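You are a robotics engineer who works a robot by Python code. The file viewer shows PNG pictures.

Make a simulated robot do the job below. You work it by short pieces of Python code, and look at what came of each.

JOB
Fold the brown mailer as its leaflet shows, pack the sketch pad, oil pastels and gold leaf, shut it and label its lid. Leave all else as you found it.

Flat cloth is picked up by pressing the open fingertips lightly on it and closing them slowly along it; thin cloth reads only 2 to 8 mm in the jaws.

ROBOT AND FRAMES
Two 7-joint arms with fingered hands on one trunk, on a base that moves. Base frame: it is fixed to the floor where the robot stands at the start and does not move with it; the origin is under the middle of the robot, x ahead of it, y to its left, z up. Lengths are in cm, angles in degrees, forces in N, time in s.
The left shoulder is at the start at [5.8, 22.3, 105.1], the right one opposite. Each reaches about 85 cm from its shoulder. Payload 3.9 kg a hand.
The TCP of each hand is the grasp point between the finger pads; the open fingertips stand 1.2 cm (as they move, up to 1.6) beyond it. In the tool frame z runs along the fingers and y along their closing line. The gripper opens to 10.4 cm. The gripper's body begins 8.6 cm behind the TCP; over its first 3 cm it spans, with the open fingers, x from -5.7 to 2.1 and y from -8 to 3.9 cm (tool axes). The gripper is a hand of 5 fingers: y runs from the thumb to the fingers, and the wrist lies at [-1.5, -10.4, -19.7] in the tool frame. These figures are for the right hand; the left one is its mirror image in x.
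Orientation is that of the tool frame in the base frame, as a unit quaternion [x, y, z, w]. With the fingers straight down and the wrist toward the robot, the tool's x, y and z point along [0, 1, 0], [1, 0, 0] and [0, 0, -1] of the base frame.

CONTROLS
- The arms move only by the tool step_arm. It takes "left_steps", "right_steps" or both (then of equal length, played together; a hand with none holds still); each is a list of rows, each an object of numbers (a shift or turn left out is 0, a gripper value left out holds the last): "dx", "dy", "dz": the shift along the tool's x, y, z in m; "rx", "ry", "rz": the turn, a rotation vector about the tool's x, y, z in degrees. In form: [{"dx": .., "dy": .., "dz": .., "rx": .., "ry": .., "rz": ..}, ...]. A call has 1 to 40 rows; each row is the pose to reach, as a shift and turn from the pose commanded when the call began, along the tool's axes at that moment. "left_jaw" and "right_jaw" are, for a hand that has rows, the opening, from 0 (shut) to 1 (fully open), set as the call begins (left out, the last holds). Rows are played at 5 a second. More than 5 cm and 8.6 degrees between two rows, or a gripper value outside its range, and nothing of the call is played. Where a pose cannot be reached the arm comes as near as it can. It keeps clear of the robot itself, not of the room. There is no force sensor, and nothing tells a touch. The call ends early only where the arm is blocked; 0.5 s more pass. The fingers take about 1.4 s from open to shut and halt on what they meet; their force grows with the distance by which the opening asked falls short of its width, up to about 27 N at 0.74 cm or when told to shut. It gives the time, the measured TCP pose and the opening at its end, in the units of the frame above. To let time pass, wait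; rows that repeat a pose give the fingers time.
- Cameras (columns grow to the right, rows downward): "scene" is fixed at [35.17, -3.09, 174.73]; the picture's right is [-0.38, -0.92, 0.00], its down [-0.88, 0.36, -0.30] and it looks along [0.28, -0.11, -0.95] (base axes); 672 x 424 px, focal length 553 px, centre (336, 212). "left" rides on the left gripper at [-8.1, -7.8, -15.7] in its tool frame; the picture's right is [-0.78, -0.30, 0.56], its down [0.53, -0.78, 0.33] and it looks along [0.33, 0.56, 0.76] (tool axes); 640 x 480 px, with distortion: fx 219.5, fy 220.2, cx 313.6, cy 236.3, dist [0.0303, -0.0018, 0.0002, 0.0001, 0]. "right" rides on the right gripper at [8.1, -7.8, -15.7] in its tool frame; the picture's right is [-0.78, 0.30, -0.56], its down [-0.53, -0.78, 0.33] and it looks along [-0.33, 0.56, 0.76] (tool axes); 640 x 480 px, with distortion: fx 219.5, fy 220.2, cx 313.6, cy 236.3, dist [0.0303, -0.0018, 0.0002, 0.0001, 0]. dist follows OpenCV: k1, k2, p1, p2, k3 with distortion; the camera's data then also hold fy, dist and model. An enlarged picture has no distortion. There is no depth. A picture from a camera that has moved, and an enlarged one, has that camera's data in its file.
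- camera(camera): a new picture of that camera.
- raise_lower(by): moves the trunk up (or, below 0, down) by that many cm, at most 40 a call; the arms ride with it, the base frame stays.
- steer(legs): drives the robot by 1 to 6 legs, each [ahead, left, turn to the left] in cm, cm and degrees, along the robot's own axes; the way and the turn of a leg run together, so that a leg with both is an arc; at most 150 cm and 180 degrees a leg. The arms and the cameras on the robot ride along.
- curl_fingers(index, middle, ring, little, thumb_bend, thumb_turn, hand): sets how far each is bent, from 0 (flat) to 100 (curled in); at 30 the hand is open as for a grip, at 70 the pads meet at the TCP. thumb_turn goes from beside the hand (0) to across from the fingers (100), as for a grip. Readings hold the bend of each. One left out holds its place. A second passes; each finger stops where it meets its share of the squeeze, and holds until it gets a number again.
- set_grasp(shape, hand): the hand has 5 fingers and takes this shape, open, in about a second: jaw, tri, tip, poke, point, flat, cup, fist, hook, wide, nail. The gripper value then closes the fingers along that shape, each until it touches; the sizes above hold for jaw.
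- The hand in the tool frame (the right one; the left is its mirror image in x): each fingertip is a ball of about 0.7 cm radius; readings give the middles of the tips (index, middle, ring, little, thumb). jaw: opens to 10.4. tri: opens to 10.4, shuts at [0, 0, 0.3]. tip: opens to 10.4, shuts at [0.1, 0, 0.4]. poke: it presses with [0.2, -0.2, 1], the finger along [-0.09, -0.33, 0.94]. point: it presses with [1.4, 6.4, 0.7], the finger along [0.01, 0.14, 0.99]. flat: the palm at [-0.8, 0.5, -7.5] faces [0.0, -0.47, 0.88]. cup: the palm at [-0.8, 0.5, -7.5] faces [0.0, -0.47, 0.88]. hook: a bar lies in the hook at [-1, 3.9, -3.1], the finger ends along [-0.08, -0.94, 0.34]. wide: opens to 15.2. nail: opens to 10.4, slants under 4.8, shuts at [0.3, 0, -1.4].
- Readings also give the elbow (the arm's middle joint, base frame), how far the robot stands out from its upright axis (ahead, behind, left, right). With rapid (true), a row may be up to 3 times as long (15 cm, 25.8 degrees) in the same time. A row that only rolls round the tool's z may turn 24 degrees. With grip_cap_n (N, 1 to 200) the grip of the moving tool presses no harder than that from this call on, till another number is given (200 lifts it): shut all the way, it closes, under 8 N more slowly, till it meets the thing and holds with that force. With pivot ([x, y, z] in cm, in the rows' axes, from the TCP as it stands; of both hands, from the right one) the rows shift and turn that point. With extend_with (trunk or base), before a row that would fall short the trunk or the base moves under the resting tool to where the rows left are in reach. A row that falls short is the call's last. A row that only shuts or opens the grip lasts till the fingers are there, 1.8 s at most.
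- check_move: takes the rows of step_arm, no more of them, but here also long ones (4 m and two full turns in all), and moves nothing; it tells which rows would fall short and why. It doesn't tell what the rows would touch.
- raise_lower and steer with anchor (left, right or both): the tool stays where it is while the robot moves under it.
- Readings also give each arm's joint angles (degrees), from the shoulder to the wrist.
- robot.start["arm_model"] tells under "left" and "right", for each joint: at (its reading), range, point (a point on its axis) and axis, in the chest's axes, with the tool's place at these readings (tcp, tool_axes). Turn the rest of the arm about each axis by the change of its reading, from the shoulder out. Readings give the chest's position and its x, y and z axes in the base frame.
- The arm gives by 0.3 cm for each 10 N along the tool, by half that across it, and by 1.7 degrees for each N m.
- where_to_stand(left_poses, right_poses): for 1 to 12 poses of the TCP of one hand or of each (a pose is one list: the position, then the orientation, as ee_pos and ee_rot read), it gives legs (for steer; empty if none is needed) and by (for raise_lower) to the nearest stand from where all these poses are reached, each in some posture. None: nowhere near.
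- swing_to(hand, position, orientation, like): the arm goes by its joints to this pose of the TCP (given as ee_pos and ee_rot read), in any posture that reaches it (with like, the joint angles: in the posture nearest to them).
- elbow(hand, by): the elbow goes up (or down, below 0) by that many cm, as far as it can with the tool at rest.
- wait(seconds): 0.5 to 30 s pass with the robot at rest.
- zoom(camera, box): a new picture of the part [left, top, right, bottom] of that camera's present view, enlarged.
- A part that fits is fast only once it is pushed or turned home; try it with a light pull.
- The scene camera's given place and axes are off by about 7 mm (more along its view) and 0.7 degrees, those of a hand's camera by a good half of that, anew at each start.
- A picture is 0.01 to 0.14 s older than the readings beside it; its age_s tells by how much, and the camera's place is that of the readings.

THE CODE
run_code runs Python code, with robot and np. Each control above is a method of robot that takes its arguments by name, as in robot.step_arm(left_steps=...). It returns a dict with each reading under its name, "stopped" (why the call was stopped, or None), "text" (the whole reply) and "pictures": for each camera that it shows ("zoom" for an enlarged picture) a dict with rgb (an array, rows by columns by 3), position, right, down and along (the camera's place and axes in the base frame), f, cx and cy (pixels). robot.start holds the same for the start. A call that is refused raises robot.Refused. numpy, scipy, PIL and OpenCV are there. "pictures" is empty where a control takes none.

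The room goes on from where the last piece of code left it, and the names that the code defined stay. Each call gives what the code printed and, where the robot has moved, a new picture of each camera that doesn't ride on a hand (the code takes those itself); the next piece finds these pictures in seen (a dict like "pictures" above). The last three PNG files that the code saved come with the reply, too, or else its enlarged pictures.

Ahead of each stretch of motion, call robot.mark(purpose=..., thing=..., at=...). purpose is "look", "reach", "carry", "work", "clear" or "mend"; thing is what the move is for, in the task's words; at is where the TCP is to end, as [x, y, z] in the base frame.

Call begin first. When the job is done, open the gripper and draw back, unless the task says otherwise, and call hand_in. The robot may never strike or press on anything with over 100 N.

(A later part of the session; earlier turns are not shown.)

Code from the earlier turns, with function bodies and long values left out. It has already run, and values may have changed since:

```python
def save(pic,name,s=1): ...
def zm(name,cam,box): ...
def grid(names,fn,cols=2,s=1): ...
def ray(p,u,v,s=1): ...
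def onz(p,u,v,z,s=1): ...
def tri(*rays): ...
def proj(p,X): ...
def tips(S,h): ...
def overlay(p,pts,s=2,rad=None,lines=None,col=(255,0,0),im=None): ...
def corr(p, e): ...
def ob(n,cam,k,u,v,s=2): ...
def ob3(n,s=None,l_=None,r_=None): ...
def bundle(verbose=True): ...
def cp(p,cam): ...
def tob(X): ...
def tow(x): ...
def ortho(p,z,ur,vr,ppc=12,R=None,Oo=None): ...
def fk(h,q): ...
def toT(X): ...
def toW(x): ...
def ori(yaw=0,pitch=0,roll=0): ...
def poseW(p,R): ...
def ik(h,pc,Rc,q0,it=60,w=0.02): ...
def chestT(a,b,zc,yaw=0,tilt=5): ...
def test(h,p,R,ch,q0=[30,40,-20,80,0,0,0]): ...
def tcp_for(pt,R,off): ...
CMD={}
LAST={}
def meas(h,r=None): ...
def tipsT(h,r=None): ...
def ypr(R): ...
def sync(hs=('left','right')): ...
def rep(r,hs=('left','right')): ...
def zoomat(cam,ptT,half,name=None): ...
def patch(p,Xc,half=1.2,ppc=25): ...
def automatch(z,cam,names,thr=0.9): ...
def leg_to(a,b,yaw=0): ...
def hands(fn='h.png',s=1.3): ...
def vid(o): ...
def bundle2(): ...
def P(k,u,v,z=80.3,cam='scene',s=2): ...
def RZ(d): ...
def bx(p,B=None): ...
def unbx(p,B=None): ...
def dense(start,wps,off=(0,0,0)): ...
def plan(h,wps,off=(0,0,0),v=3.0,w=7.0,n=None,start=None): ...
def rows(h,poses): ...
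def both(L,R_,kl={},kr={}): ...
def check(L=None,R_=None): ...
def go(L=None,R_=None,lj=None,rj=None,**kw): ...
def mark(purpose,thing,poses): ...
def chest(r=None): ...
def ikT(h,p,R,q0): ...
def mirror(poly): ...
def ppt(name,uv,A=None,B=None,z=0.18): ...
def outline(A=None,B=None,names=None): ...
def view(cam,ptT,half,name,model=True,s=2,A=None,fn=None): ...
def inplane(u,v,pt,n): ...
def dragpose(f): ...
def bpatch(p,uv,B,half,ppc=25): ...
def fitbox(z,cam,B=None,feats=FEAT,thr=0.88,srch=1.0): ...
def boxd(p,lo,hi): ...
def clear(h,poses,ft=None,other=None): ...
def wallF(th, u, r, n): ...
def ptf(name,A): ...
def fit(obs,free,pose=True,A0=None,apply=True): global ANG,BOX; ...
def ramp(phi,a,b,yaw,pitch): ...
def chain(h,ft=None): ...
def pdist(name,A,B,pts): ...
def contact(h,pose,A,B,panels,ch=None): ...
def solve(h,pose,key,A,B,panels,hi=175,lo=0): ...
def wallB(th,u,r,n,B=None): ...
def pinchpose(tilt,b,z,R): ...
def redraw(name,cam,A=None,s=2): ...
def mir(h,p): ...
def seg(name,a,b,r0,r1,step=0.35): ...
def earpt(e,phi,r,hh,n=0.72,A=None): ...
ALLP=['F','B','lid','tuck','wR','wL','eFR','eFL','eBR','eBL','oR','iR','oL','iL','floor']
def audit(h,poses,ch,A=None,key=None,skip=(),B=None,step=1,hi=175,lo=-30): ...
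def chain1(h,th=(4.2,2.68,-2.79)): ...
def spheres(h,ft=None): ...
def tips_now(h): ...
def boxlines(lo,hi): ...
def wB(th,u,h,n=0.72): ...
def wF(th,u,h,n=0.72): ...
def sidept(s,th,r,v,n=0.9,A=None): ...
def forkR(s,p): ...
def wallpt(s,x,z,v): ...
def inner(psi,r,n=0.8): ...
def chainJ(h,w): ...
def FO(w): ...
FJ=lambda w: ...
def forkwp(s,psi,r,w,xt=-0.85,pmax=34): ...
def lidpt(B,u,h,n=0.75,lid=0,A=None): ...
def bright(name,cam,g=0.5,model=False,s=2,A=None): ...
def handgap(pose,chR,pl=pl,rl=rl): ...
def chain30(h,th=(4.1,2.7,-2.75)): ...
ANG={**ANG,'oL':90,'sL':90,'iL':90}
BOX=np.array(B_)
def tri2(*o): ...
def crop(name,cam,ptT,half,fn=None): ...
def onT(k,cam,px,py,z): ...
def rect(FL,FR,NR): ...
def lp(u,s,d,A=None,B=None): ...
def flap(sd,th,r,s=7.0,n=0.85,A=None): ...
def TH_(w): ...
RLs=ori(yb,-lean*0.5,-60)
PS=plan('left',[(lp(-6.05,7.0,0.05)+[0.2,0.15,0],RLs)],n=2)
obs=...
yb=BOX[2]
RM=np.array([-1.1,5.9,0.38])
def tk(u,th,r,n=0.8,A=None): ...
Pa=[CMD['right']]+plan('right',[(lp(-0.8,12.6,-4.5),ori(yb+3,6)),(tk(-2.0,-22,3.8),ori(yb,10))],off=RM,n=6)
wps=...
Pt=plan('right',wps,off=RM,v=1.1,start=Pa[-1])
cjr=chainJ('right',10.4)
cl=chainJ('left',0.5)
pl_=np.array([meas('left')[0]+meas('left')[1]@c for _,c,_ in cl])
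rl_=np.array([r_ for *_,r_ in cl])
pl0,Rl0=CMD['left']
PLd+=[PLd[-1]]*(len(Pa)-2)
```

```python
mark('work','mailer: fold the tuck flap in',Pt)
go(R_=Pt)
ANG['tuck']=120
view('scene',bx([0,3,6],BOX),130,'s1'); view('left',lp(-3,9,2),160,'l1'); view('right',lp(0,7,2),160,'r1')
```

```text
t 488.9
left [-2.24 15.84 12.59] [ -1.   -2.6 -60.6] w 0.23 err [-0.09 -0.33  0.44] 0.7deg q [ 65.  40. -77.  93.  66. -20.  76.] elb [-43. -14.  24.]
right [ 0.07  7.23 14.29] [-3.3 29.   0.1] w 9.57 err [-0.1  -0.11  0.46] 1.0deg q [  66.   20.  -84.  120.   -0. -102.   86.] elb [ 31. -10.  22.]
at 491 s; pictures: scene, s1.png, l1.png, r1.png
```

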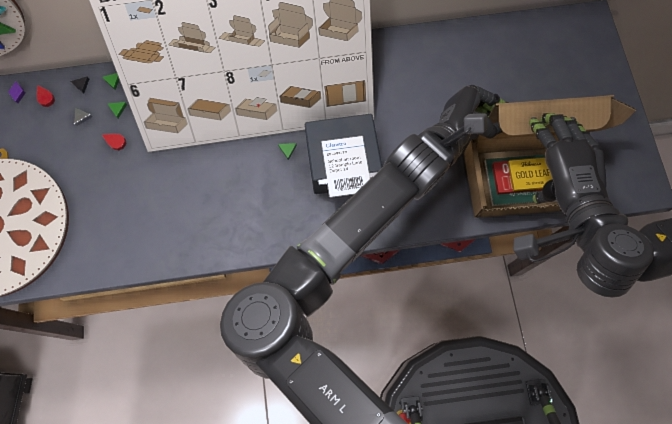

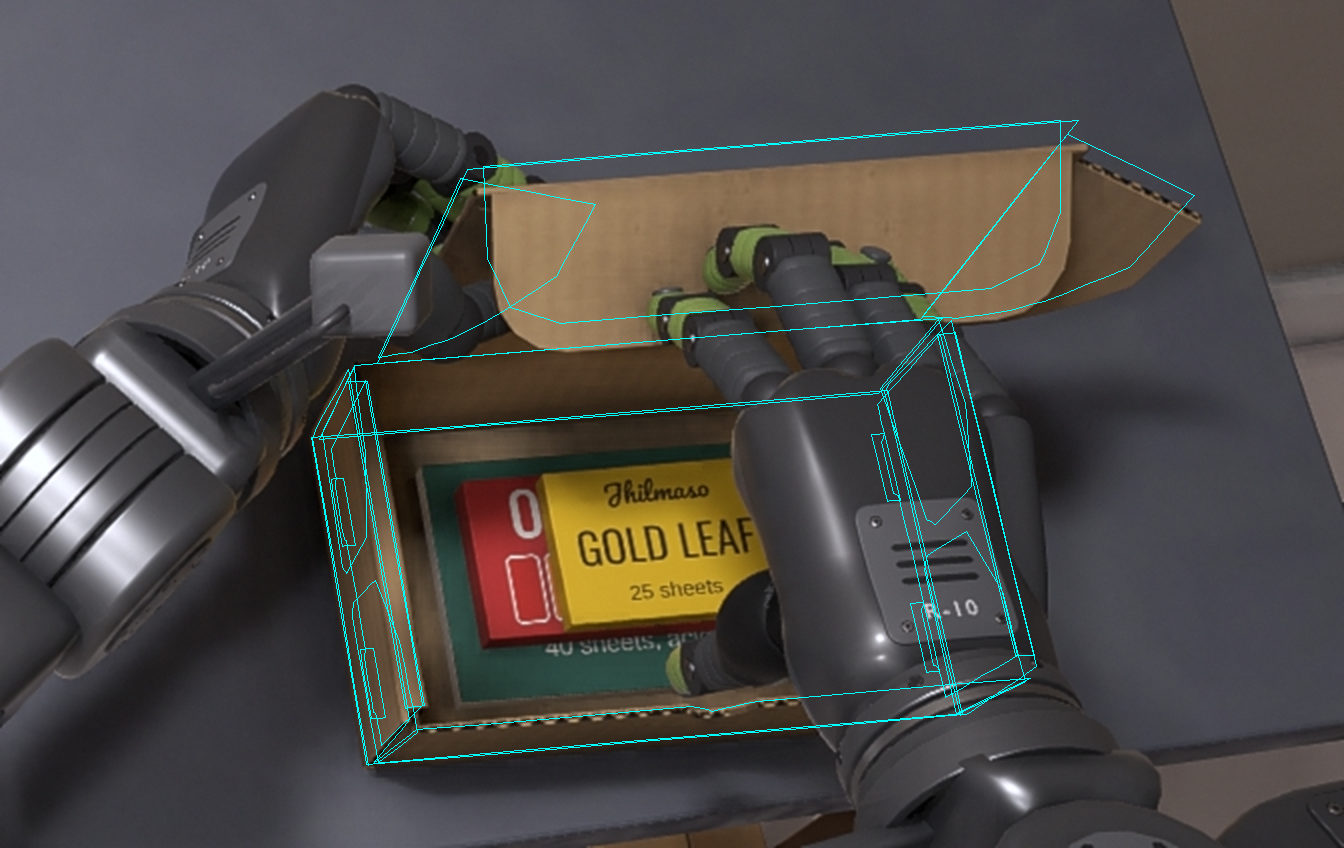

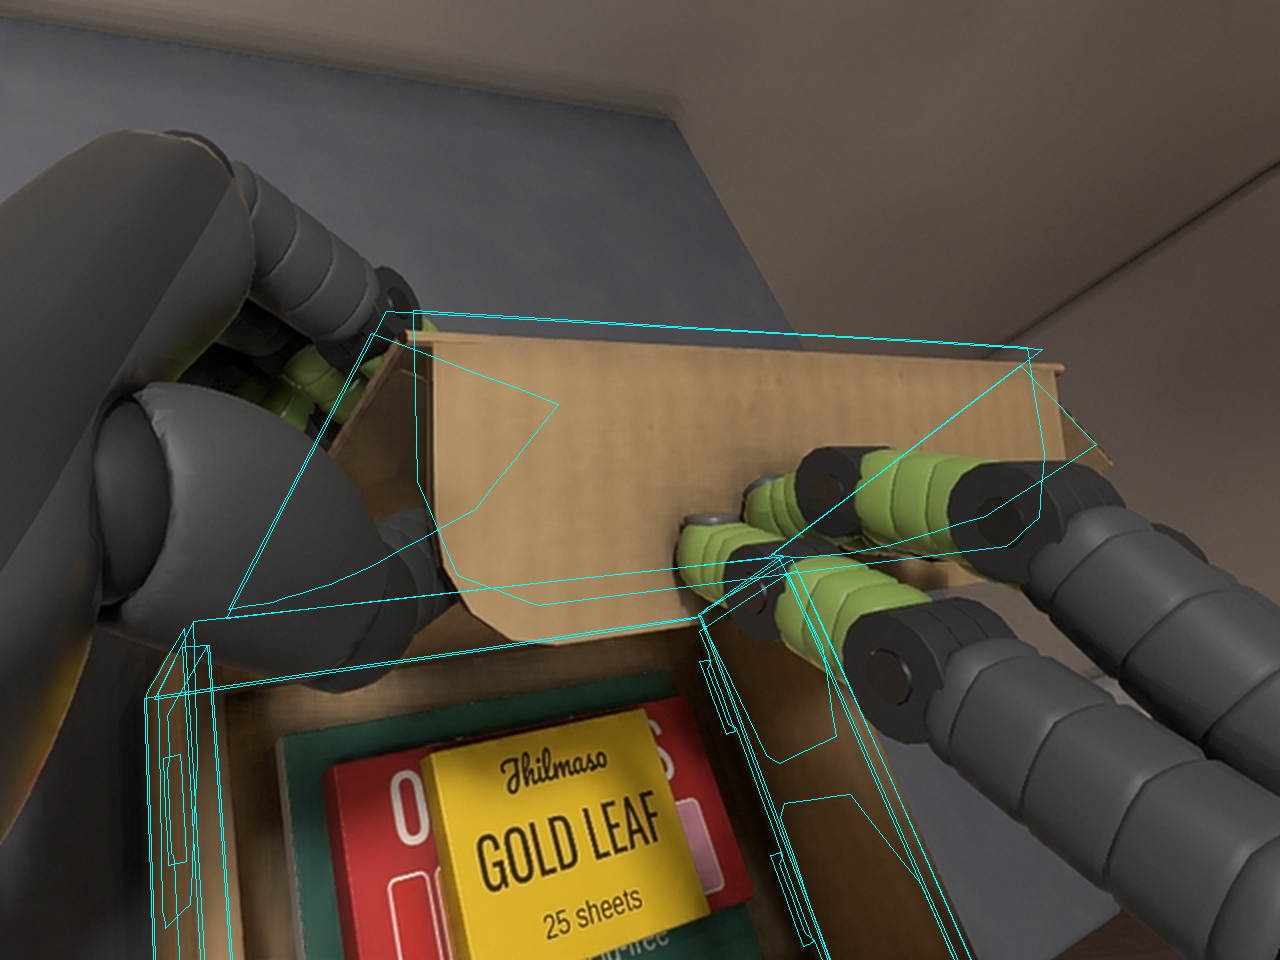

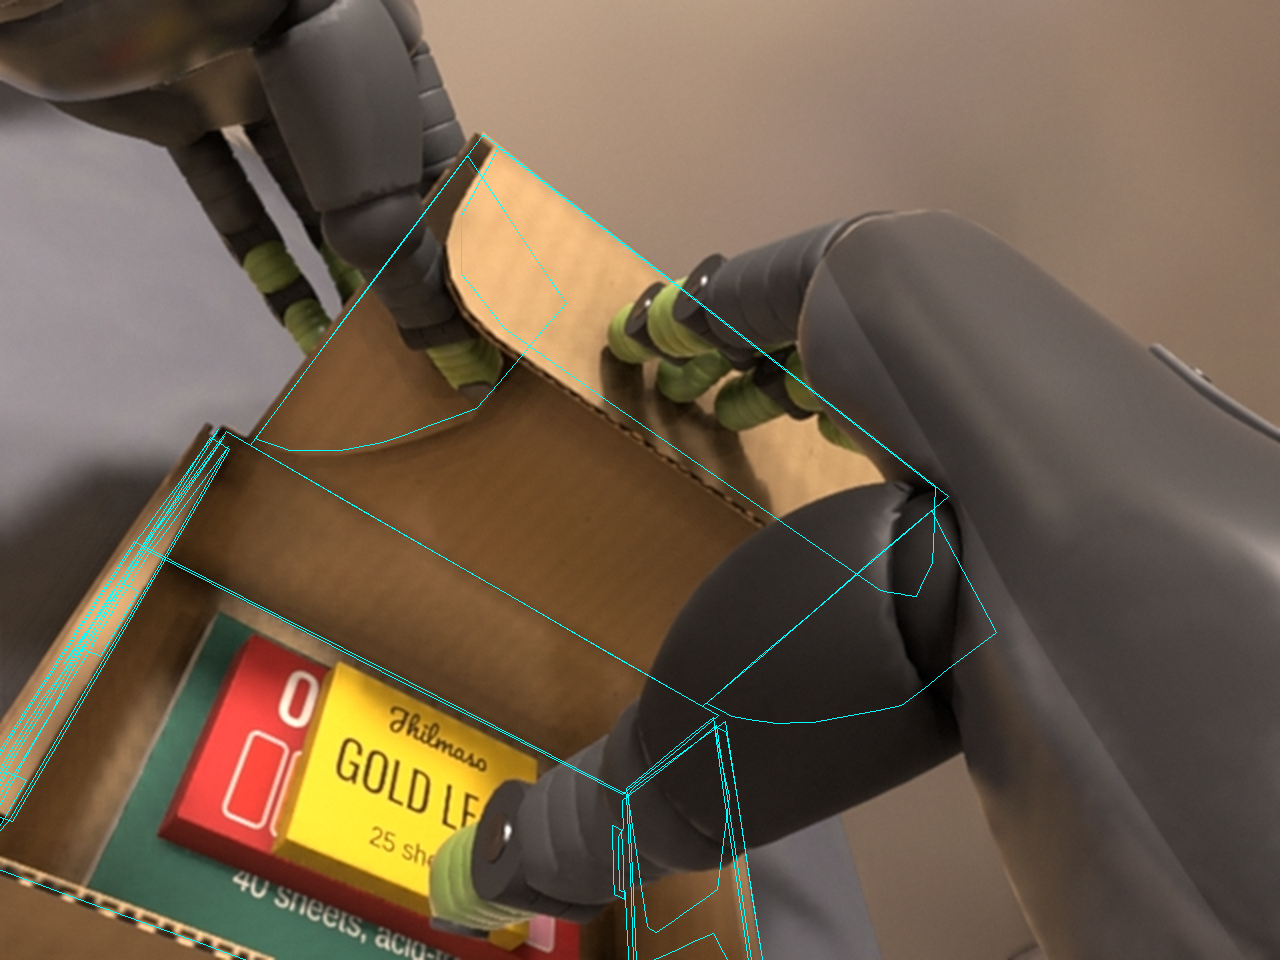

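```python
ANG['tuck']=62
RRs=ori(yb,-2.5,60)
Pe=plan('right',[(tk(-1.5,90,3.7),ori(yb,26)),(tk(-0.5,50,3.7),ori(yb,22)),(lp(1.5,16.8,1.5),ori(yb,20,5))],off=RM,v=1.8)
Pn=plan('right',[(bx([9,1.0,21.5]),ori(yb,12,25)),(bx([17,3.0,17]),ori(yb,3,48)),(tcp_for(lp(16.5,7.0,-0.6),RRs,TH_(3.6)),RRs),(tcp_for(flap('R',8,4.1),RRs,TH_(3.6)),RRs)],v=3.2,start=Pe[-1])
wps=[(flap('R',th,r_),RRs) for th,r_ in ((20,4.1),(45,3.9),(68,3.65),(90,3.5),(112,3.5),(135,3.5))]
PS=plan('right',wps,off=TH_(3.6),v=1.1,start=Pn[-1])
check(R_=Pe+Pn+PS)
print([contact('right',p_,ANG,BOX,ALLP,chainJ('right',w_))[:2] for p_,w_ in zip(Pn,[10,8.5,7,5.5,4]+[3.6]*30)])
audit('right',PS,chainJ('right',3.6),key='wR',step=2)
q=LAST['r']['right_joint angles']
for p_ in (Pe+Pn+PS)[::3]:
    q,e,el,wr=ikT('right',*p_,q); print(q.round(0),round(e,2),el.round(0),wr.round(0))
```

```text
27 rows: every row is in reach
right fingertips at the last pose, as now bent (base frame): [[64.0, -58.3, 93.1], [63.8, -59.0, 91.6], [63.4, -60.0, 90.4], [62.4, -62.4, 90.0], [52.6, -55.1, 93.2]]
[(2.77, 'tuck'), (2.16, 'tuck'), (1.61, 'tuck'), (1.6, 'tuck'), (1.91, 'tuck'), (2.44, 'wR'), (2.43, 'wR'), (2.43, 'wR'), (2.62, 'wR'), (2.21, 'wR'), (1.46, 'wR'), (0.6, 'wR')]
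0 wR=18 by Ta0.7 at [13.9 18.9 -0.8] | (3.26, 'lid', 'Ta0.0')
2 wR=46 by Ta0.0 at [13.1 18.6 -0.8] | (3.1, 'lid', 'Ta0.0')
4 wR=79 by Ta0.0 at [12.8 18.6 -0.8] | (1.37, 'lid', 'Id0.0')
6 wR=111 by Ta0.0 at [12.7 18.6 -0.7] | (0.71, 'lid', 'Id0.0')
8 wR=136 by Ta0.0 at [12.8 18.6 -0.8] | (1.19, 'lid', 'Id0.0')
[  67.   21.  -82.  120.    2. -102.   85.] 0.0 [ 31. -10.  23.] [  1. -11.  27.]
[  71.   23.  -73.  120.   16. -101.   79.] 0.0 [32. -9. 26.] [ 3. -8. 34.]
[ 70.  32. -66. 123.  24. -93.  78.] 0.0 [ 37. -11.  26.] [ 8. -7. 36.]
[ 60.  53. -52. 123.  46. -66.  73.] 0.0 [ 46. -20.  26.] [22. -5. 36.]
[ 49.  65. -49. 111.  75. -38.  55.] 0.0 [ 50. -27.  27.] [33. -2. 30.]
[ 48.  54. -48.  85. 106. -36.  25.] 0.0 [ 47. -23.  23.] [38.  6. 23.]
[ 49.  51. -50.  85. 103. -34.  29.] 0.0 [ 46. -22.  22.] [35.  6. 22.]
[ 48.  54. -53.  93.  97. -30.  38.] 0.0 [ 47. -23.  23.] [33.  4. 22.]
[ 50.  53. -57.  96.  89. -27.  48.] 0.0 [ 46. -22.  23.] [30.  3. 22.]
at 491 s; pictures: scene
```

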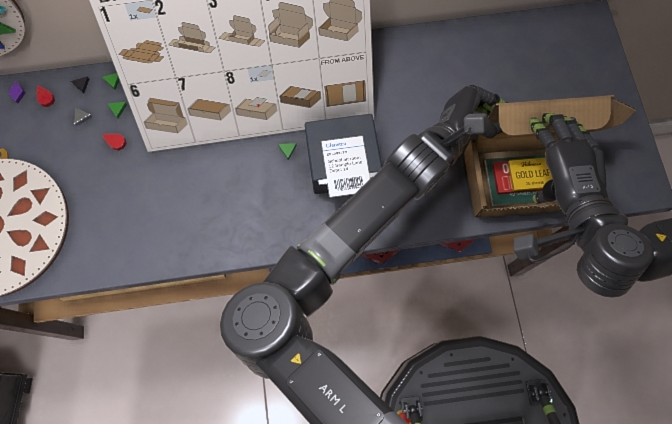

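```python
Pn=plan('right',[(bx([9,1.0,21.8]),ori(yb,12,25)),(bx([17,3.0,17]),ori(yb,3,48)),(tcp_for(lp(16.5,7.0,-0.8),RRs,TH_(3.6)),RRs),(tcp_for(flap('R',2,4.2),RRs,TH_(3.6)),RRs)],v=3.2,start=Pe[-1])
mark('reach','mailer: lid\'s right flap',Pn)
go(R_=Pe); go(R_=Pn,rj=3.6/10.4)
view('scene',bx([3,3,6],BOX),130,'s1'); view('left',lp(-3,9,2),160,'l1'); view('right',lp(8,7,1),160,'r1')
```

```text
t 492.6
left [-2.32 15.99 12.48] [ -1.   -2.6 -60.6] w 0.12 err [-0.17 -0.19  0.33] 0.7deg q [ 65.  40. -77.  93.  66. -20.  77.] elb [-43. -14.  24.]
right [ 3.9   9.61 21.11] [-3.1 20.2  4.8] w 9.82 err [0.07 0.15 0.22] 0.3deg q [ 72.  27. -69. 122.  22. -98.  78.] elb [ 35. -10.  27.]
t 496.2
left [-2.12 16.05 12.51] [ -1.   -2.6 -60.6] w 0.12 err [ 0.03 -0.13  0.36] 0.7deg q [ 65.  40. -77.  93.  66. -20.  77.] elb [-43. -14.  24.]
right [17.64 18.48 12.7 ] [-3.1 -2.5 60. ] w 3.66 err [-0.05  0.07  0.13] 0.1deg q [ 48.  49. -47.  84. 100. -36.  30.] elb [ 45. -21.  21.]
at 496 s; pictures: scene, s1.png, l1.png, r1.png
```

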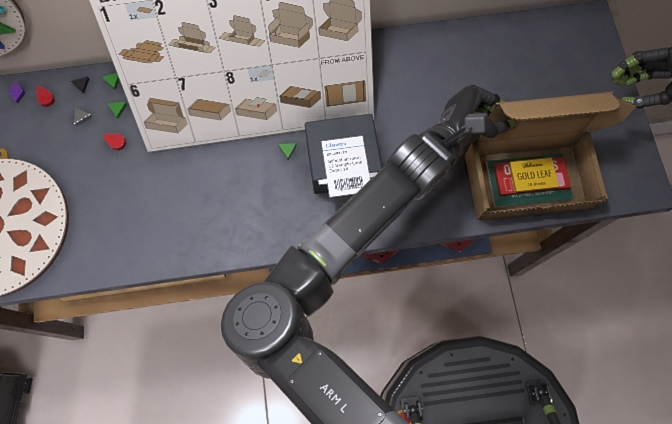

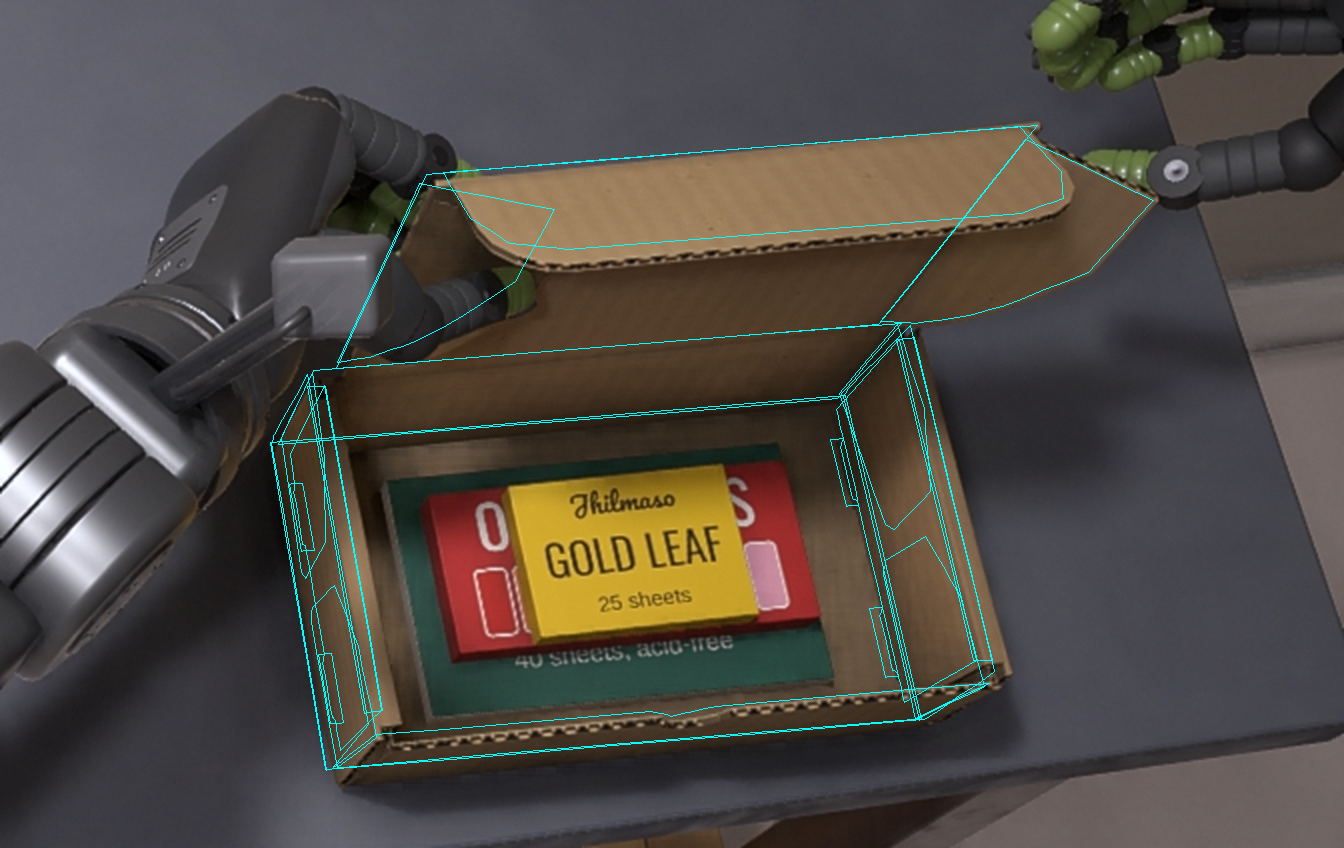

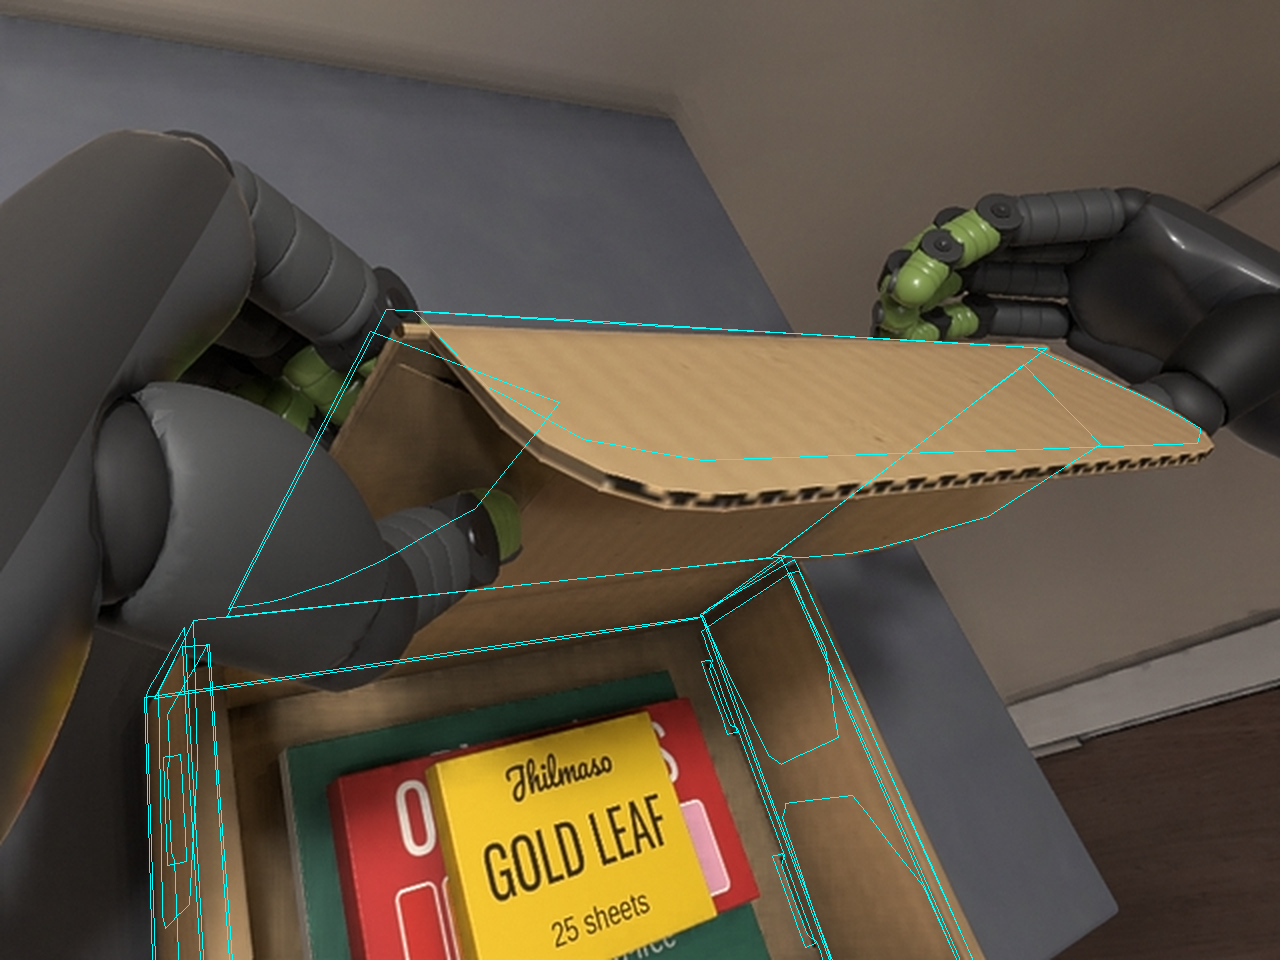

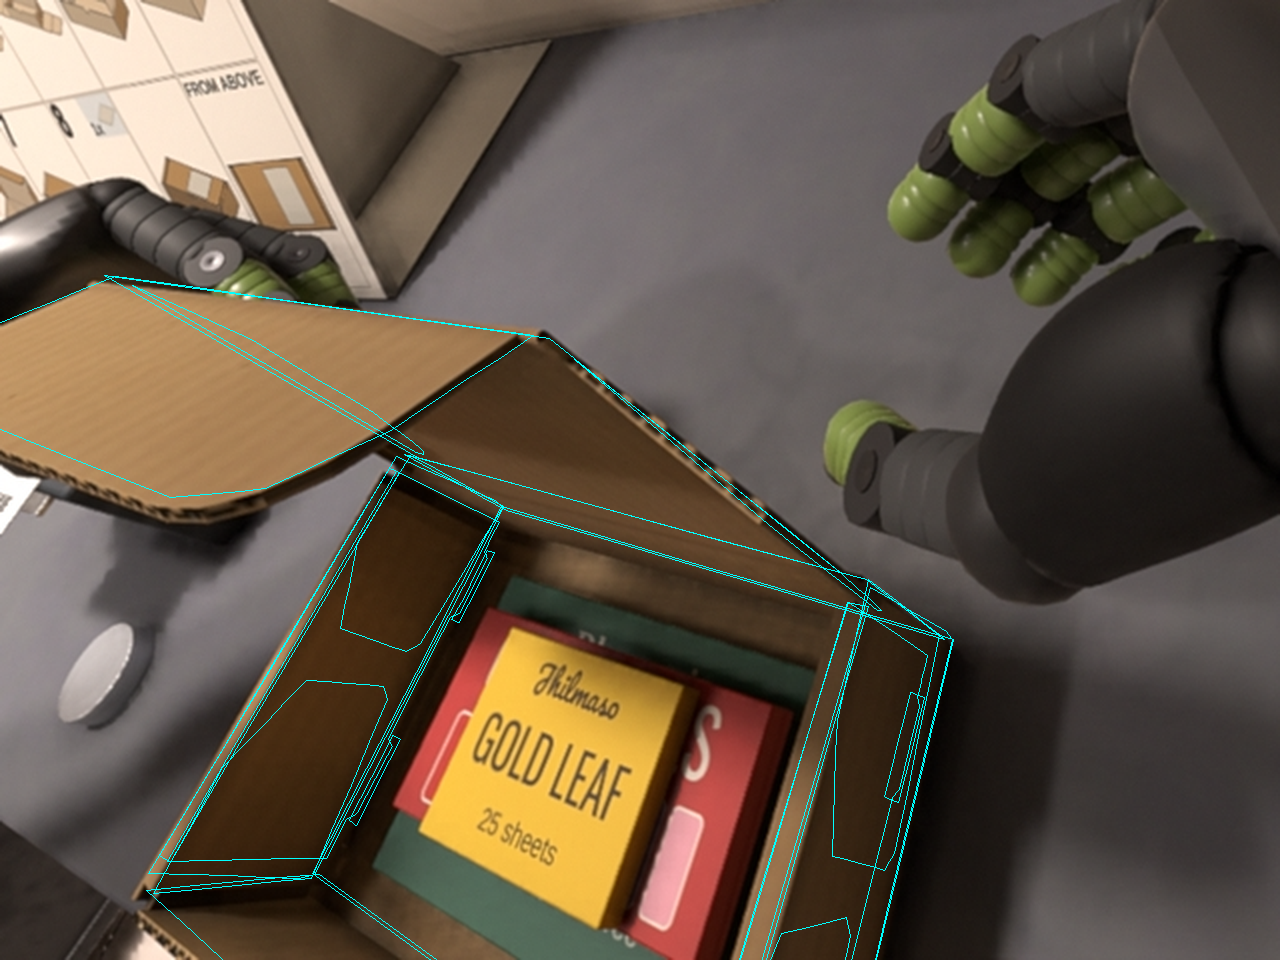

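```python
BOX=np.array([3.62,8.7,-2.3]); ANG['tuck']=68
pl0,Rl0=CMD['left']
wps=[(flap('R',th,r_),RRs) for th,r_ in ((20,4.1),(45,3.9),(68,3.75),(90,3.7))]
PS=plan('right',wps,off=TH_(3.6),v=1.1)
PLd=plan('left',[(pl0+[0,0,-0.15],Rl0)],n=1)*len(PS)
mark('work','mailer: fold the lid\'s right flap in',[(lp(6.2,7,0),RRs)])
go(PLd,PS); ANG['wR']=90
view('scene',bx([3,3,6],BOX),130,'s1'); view('right',lp(8,7,1),160,'r1')
```

```text
t 497.9
left [-2.11 16.05 12.5 ] [ -1.   -2.7 -60.6] w 0.12 err [ 0.04 -0.12  0.5 ] 0.7deg q [ 65.  40. -77.  93.  66. -20.  76.] elb [-43. -14.  24.]
right [14.32 14.14 12.91] [-3.  -2.6 60. ] w 3.74 err [ 0.02 -0.07 -0.02] 0.2deg q [ 46.  53. -50.  97.  89. -30.  45.] elb [ 47. -23.  22.]
at 498 s; pictures: scene, s1.png, r1.png
```

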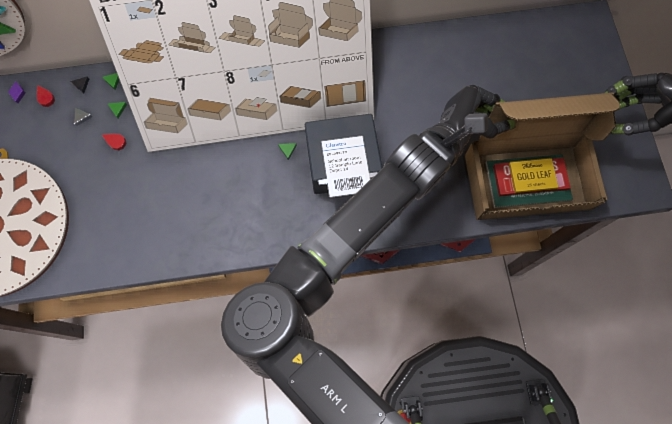

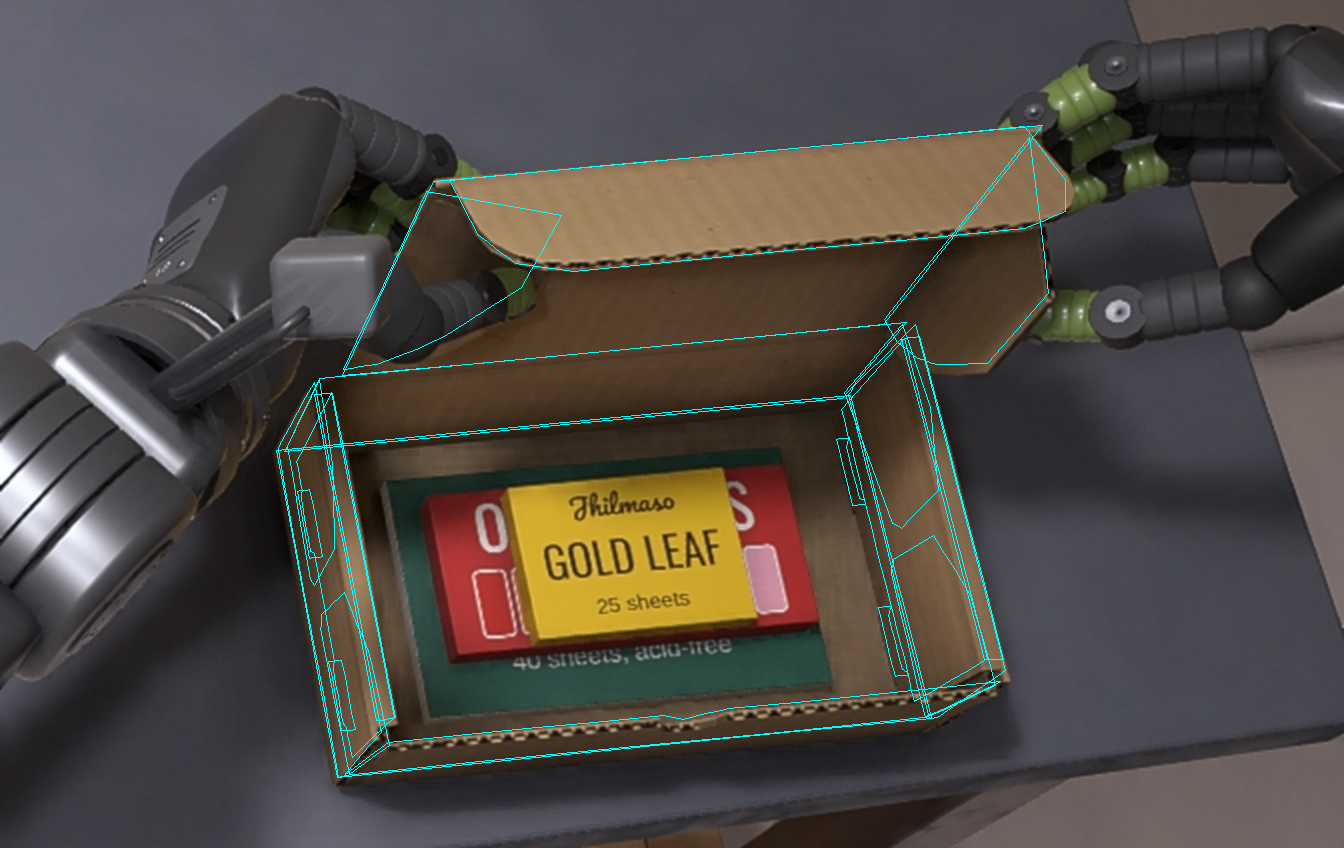

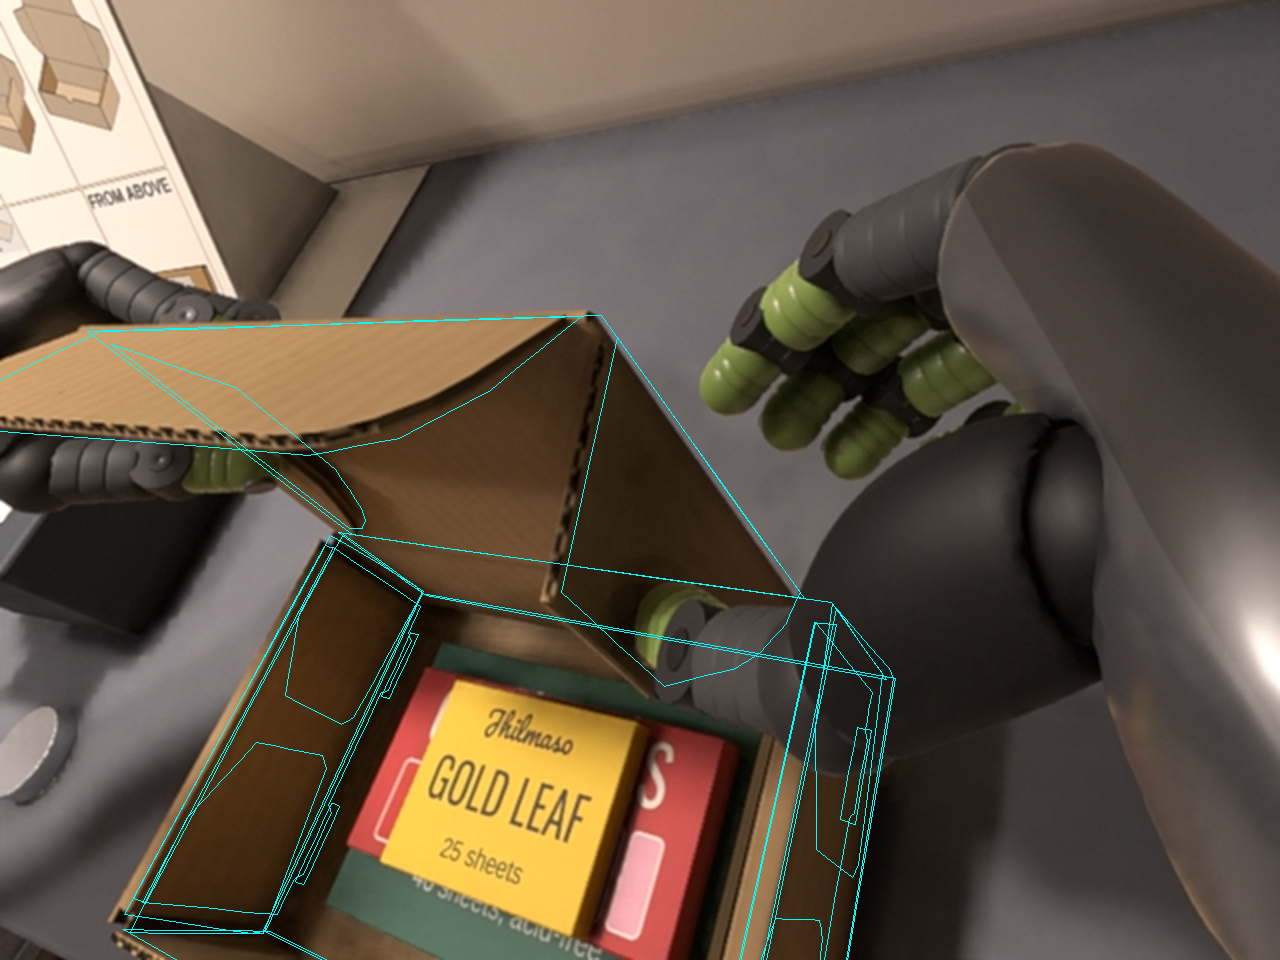

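```python
BOX=np.array([3.58,8.65,-2.5])
wps=[(flap('R',th,r_),RRs) for th,r_ in ((112,3.55),(138,3.5))]
PS=plan('right',wps,off=TH_(3.6),v=1.1); go(R_=PS)
PS=plan('right',[(lp(6.15,7.0,0.2),RRs)],n=3)
go(R_=PS+[PS[-1]]*2,rj=1.0/10.4); print(LAST['r']['right_fingertips']); ANG['wR']=165
view('scene',bx([3,3,6],BOX),130,'s1'); view('right',lp(7,7,1),160,'r1'); view('left',lp(3,7,1),110,'l1')
```

```text
t 499.2
left [-2.12 16.1  12.5 ] [ -1.   -2.7 -60.6] w 0.12 err [ 0.04 -0.07  0.5 ] 0.7deg q [ 65.  40. -77.  93.  66. -20.  76.] elb [-43. -14.  24.]
right [11.57 14.95 12.73] [-3.  -2.6 60. ] w 3.82 err [ 0.14 -0.03 -0.14] 0.2deg q [ 47.  49. -52.  96.  82. -30.  51.] elb [ 45. -22.  21.]
t 500.8
left [-2.23 16.11 12.47] [ -0.9  -2.7 -60.6] w 0.12 err [-0.08 -0.06  0.47] 0.6deg q [ 65.  40. -77.  93.  66. -20.  77.] elb [-43. -14.  24.]
right [10.07 15.2  12.62] [-3.2 -2.5 60. ] w 2.03 err [ 0.04 -0.    0.03] 0.1deg q [ 49.  48. -54.  96.  79. -30.  55.] elb [ 44. -21.  21.]
[[0.58, 1.4, 0.37], [-1.11, 1.63, 0.28], [-2.71, 1.28, 0.03], [-4.2, 1.38, -1.16], [-0.04, -1.57, 0.19]]
at 501 s; pictures: scene, s1.png, r1.png, l1.png
```

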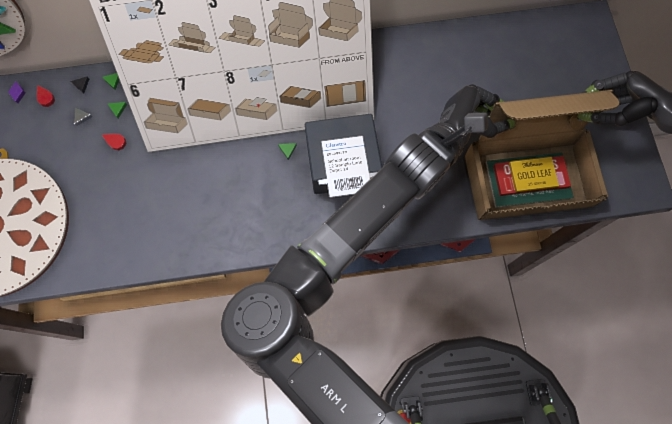

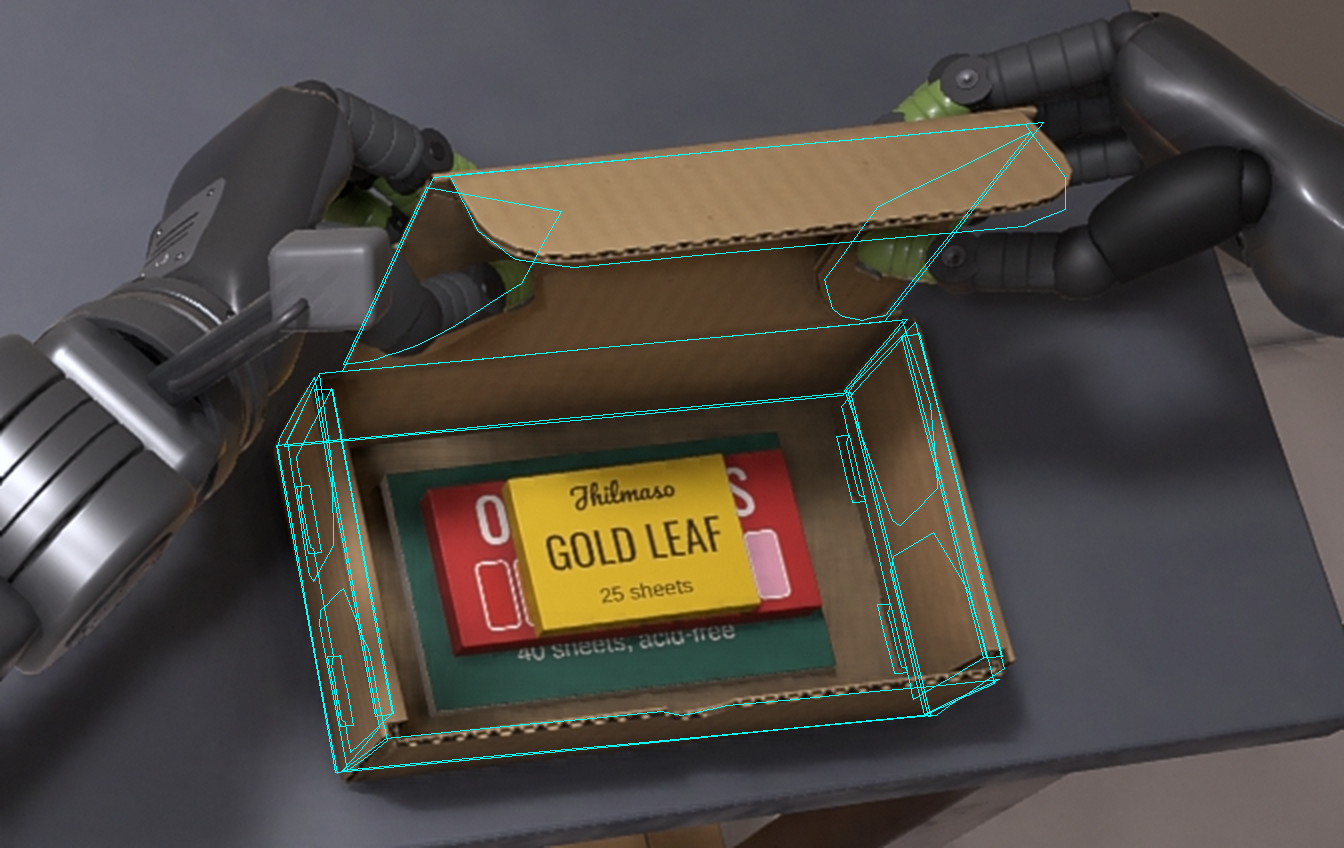

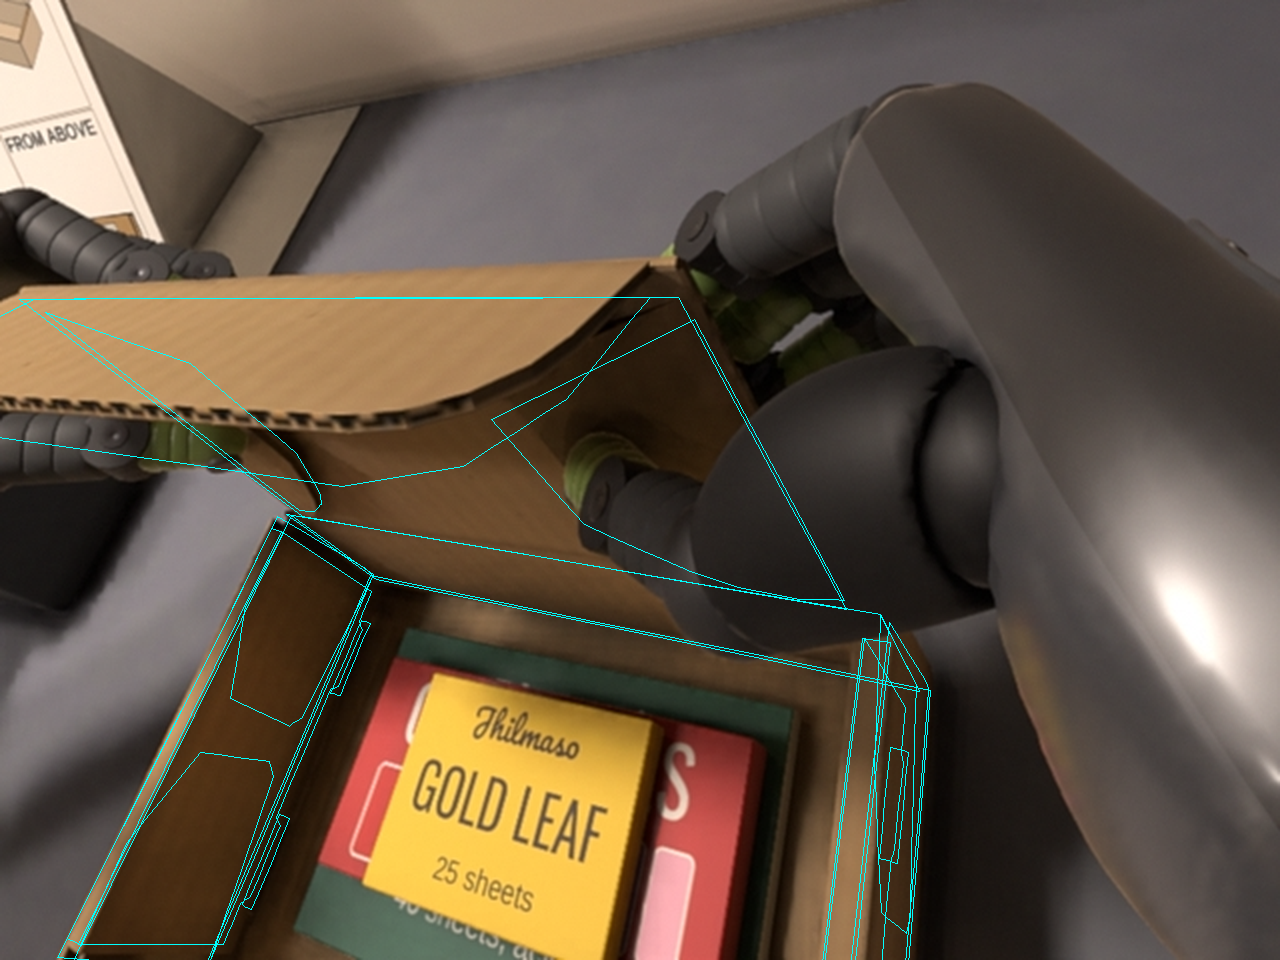

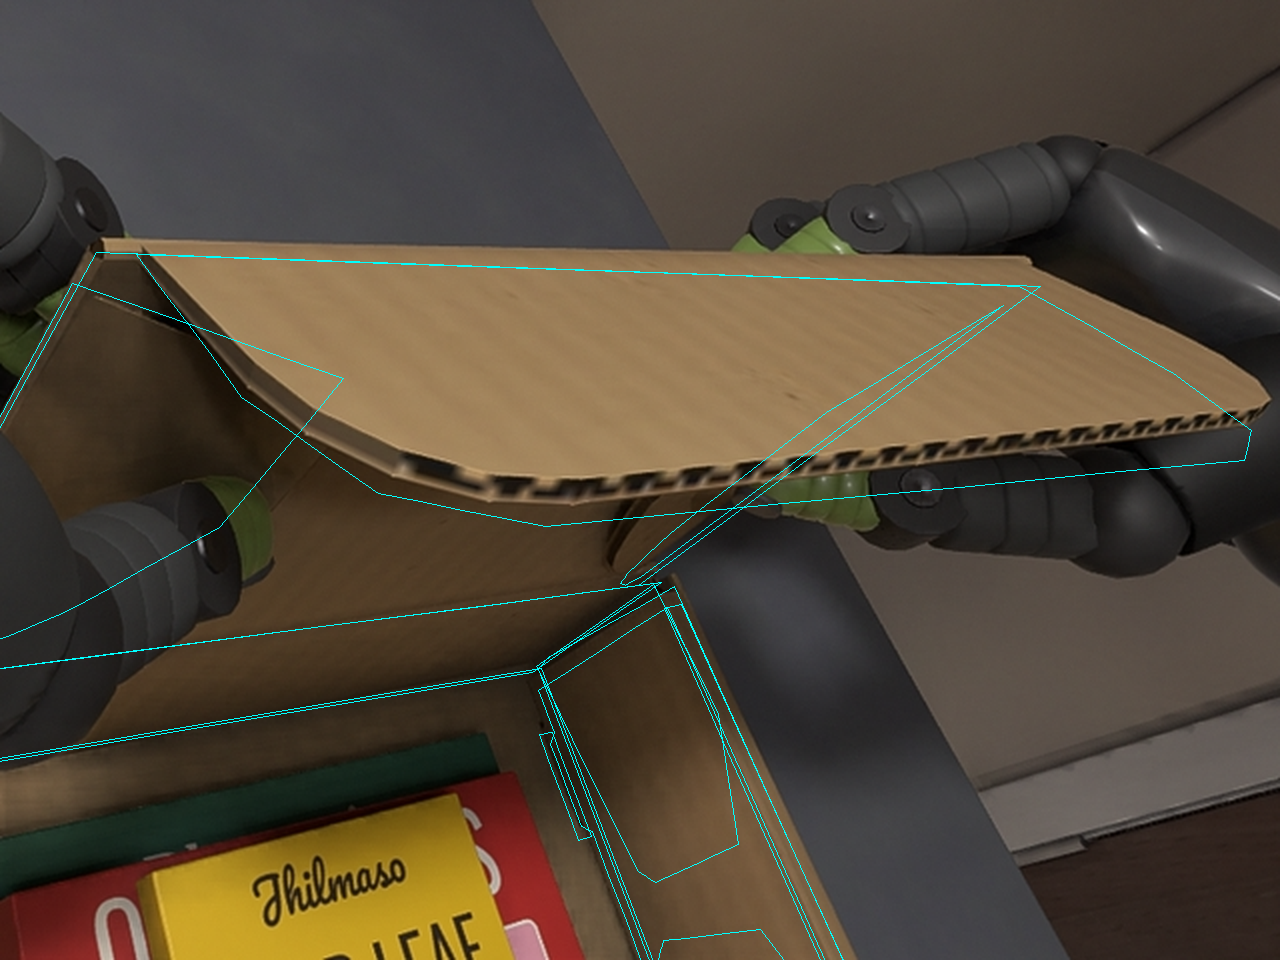

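```python
BOX=np.array([3.75,8.85,-1.0]); yb=BOX[2]
pl0,Rl0=CMD['left']; pr0,Rr0=CMD['right']
PLa=plan('left',[(pl0+[0,-0.6,0.55],Rl0),(pl0+[-0.4,-1.9,0.6],Rl0)],n=5); PRa=plan('right',[(pr0+[0.2,-1.7,0],Rr0)],n=5)
PLb=plan('left',[(bx([-13,4.6,13.5]),Rl0),(bx([-18,1.5,13]),ori(yb,0,-58))],start=PLa[-1],v=2.5)
Rc=ori(yb,0)
PRb=plan('right',[(bx([13.5,5.2,14.5]),ori(yb,0,52)),(bx([12,8.0,21.5]),ori(yb,0,30)),(bx([4,10.5,23]),ori(yb,0,6)),(bx([0,11.0,22.0]),Rc)],start=PRa[-1],v=3.2)
PL=PLa+PLb; PR=PRa+PRb; PL+=[PL[-1]]*(len(PR)-len(PL))
t=check(PL,PR); assert 'every row' in t
A1={**ANG,'wL':103,'wR':92}
print([contact('right',p_,A1,BOX,ALLP,chainJ('right',10.4))[:2] for p_ in PR[4:]]); print([contact('left',p_,A1,BOX,ALLP,chainJ('left',10.4))[:2] for p_ in PL[4:11]])
clear('left',PL,ft=FJ(10.4),other=PR)
mark('reach','mailer: lid',PR)
go(PL,PR,lj=1.0,rj=1.0); ANG.update(wL=103,wR=92)
view('scene',bx([0,3,6],BOX),130,'s1'); view('right',lp(0,7,2),220,'r1'); view('left',lp(-3,6,3),130,'l1')
```

```text
17 rows: every row is in reach
left fingertips at the last pose, as now bent (base frame): [[60.6, -31.7, 93.4], [60.9, -30.8, 92.1], [61.3, -29.6, 91.0], [61.6, -27.8, 90.2], [59.1, -30.8, 93.0]]
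right fingertips at the last pose, as now bent (base frame): [[66.0, -50.8, 101.8], [65.6, -52.4, 101.8], [65.0, -54.1, 102.1], [64.8, -55.4, 103.3], [64.1, -50.9, 102.0]]
[(1.35, 'lid'), (2.31, 'lid'), (2.82, 'wR'), (4.39, 'wR'), (3.72, 'wR'), (3.87, 'wR'), (3.6, 'tuck'), (2.57, 'tuck'), (1.71, 'tuck'), (1.87, 'tuck'), (2.47, 'tuck'), (2.07, 'tuck'), (1.85, 'tuck')]
[(1.8, 'lid'), (2.4, 'lid'), (2.86, 'wL'), (3.15, 'lid'), (3.99, 'wL'), (5.0, 'wL'), (6.49, 'wL')]
left {'printer': (3.8, 'f3', 11), 'label': (4.9, 'k3', 16)}
t 506.1
left [-14.49  10.52  13.09] [ -1.   -0.4 -58.2] w 9.76 err [-0.27 -0.14  0.09] 0.4deg q [ 66.  62. -81. 106.  92. -15.  50.] elb [-51. -22.  29.]
right [ 3.94 19.89 21.84] [-1.  0.  0.] w 9.71 err [ 0.    0.04 -0.16] 0.0deg q [ 88.  19. -74.  82.  52. -86.  60.] elb [30. -6. 35.]
at 510 s; pictures: scene, s1.png, r1.png, l1.png
```

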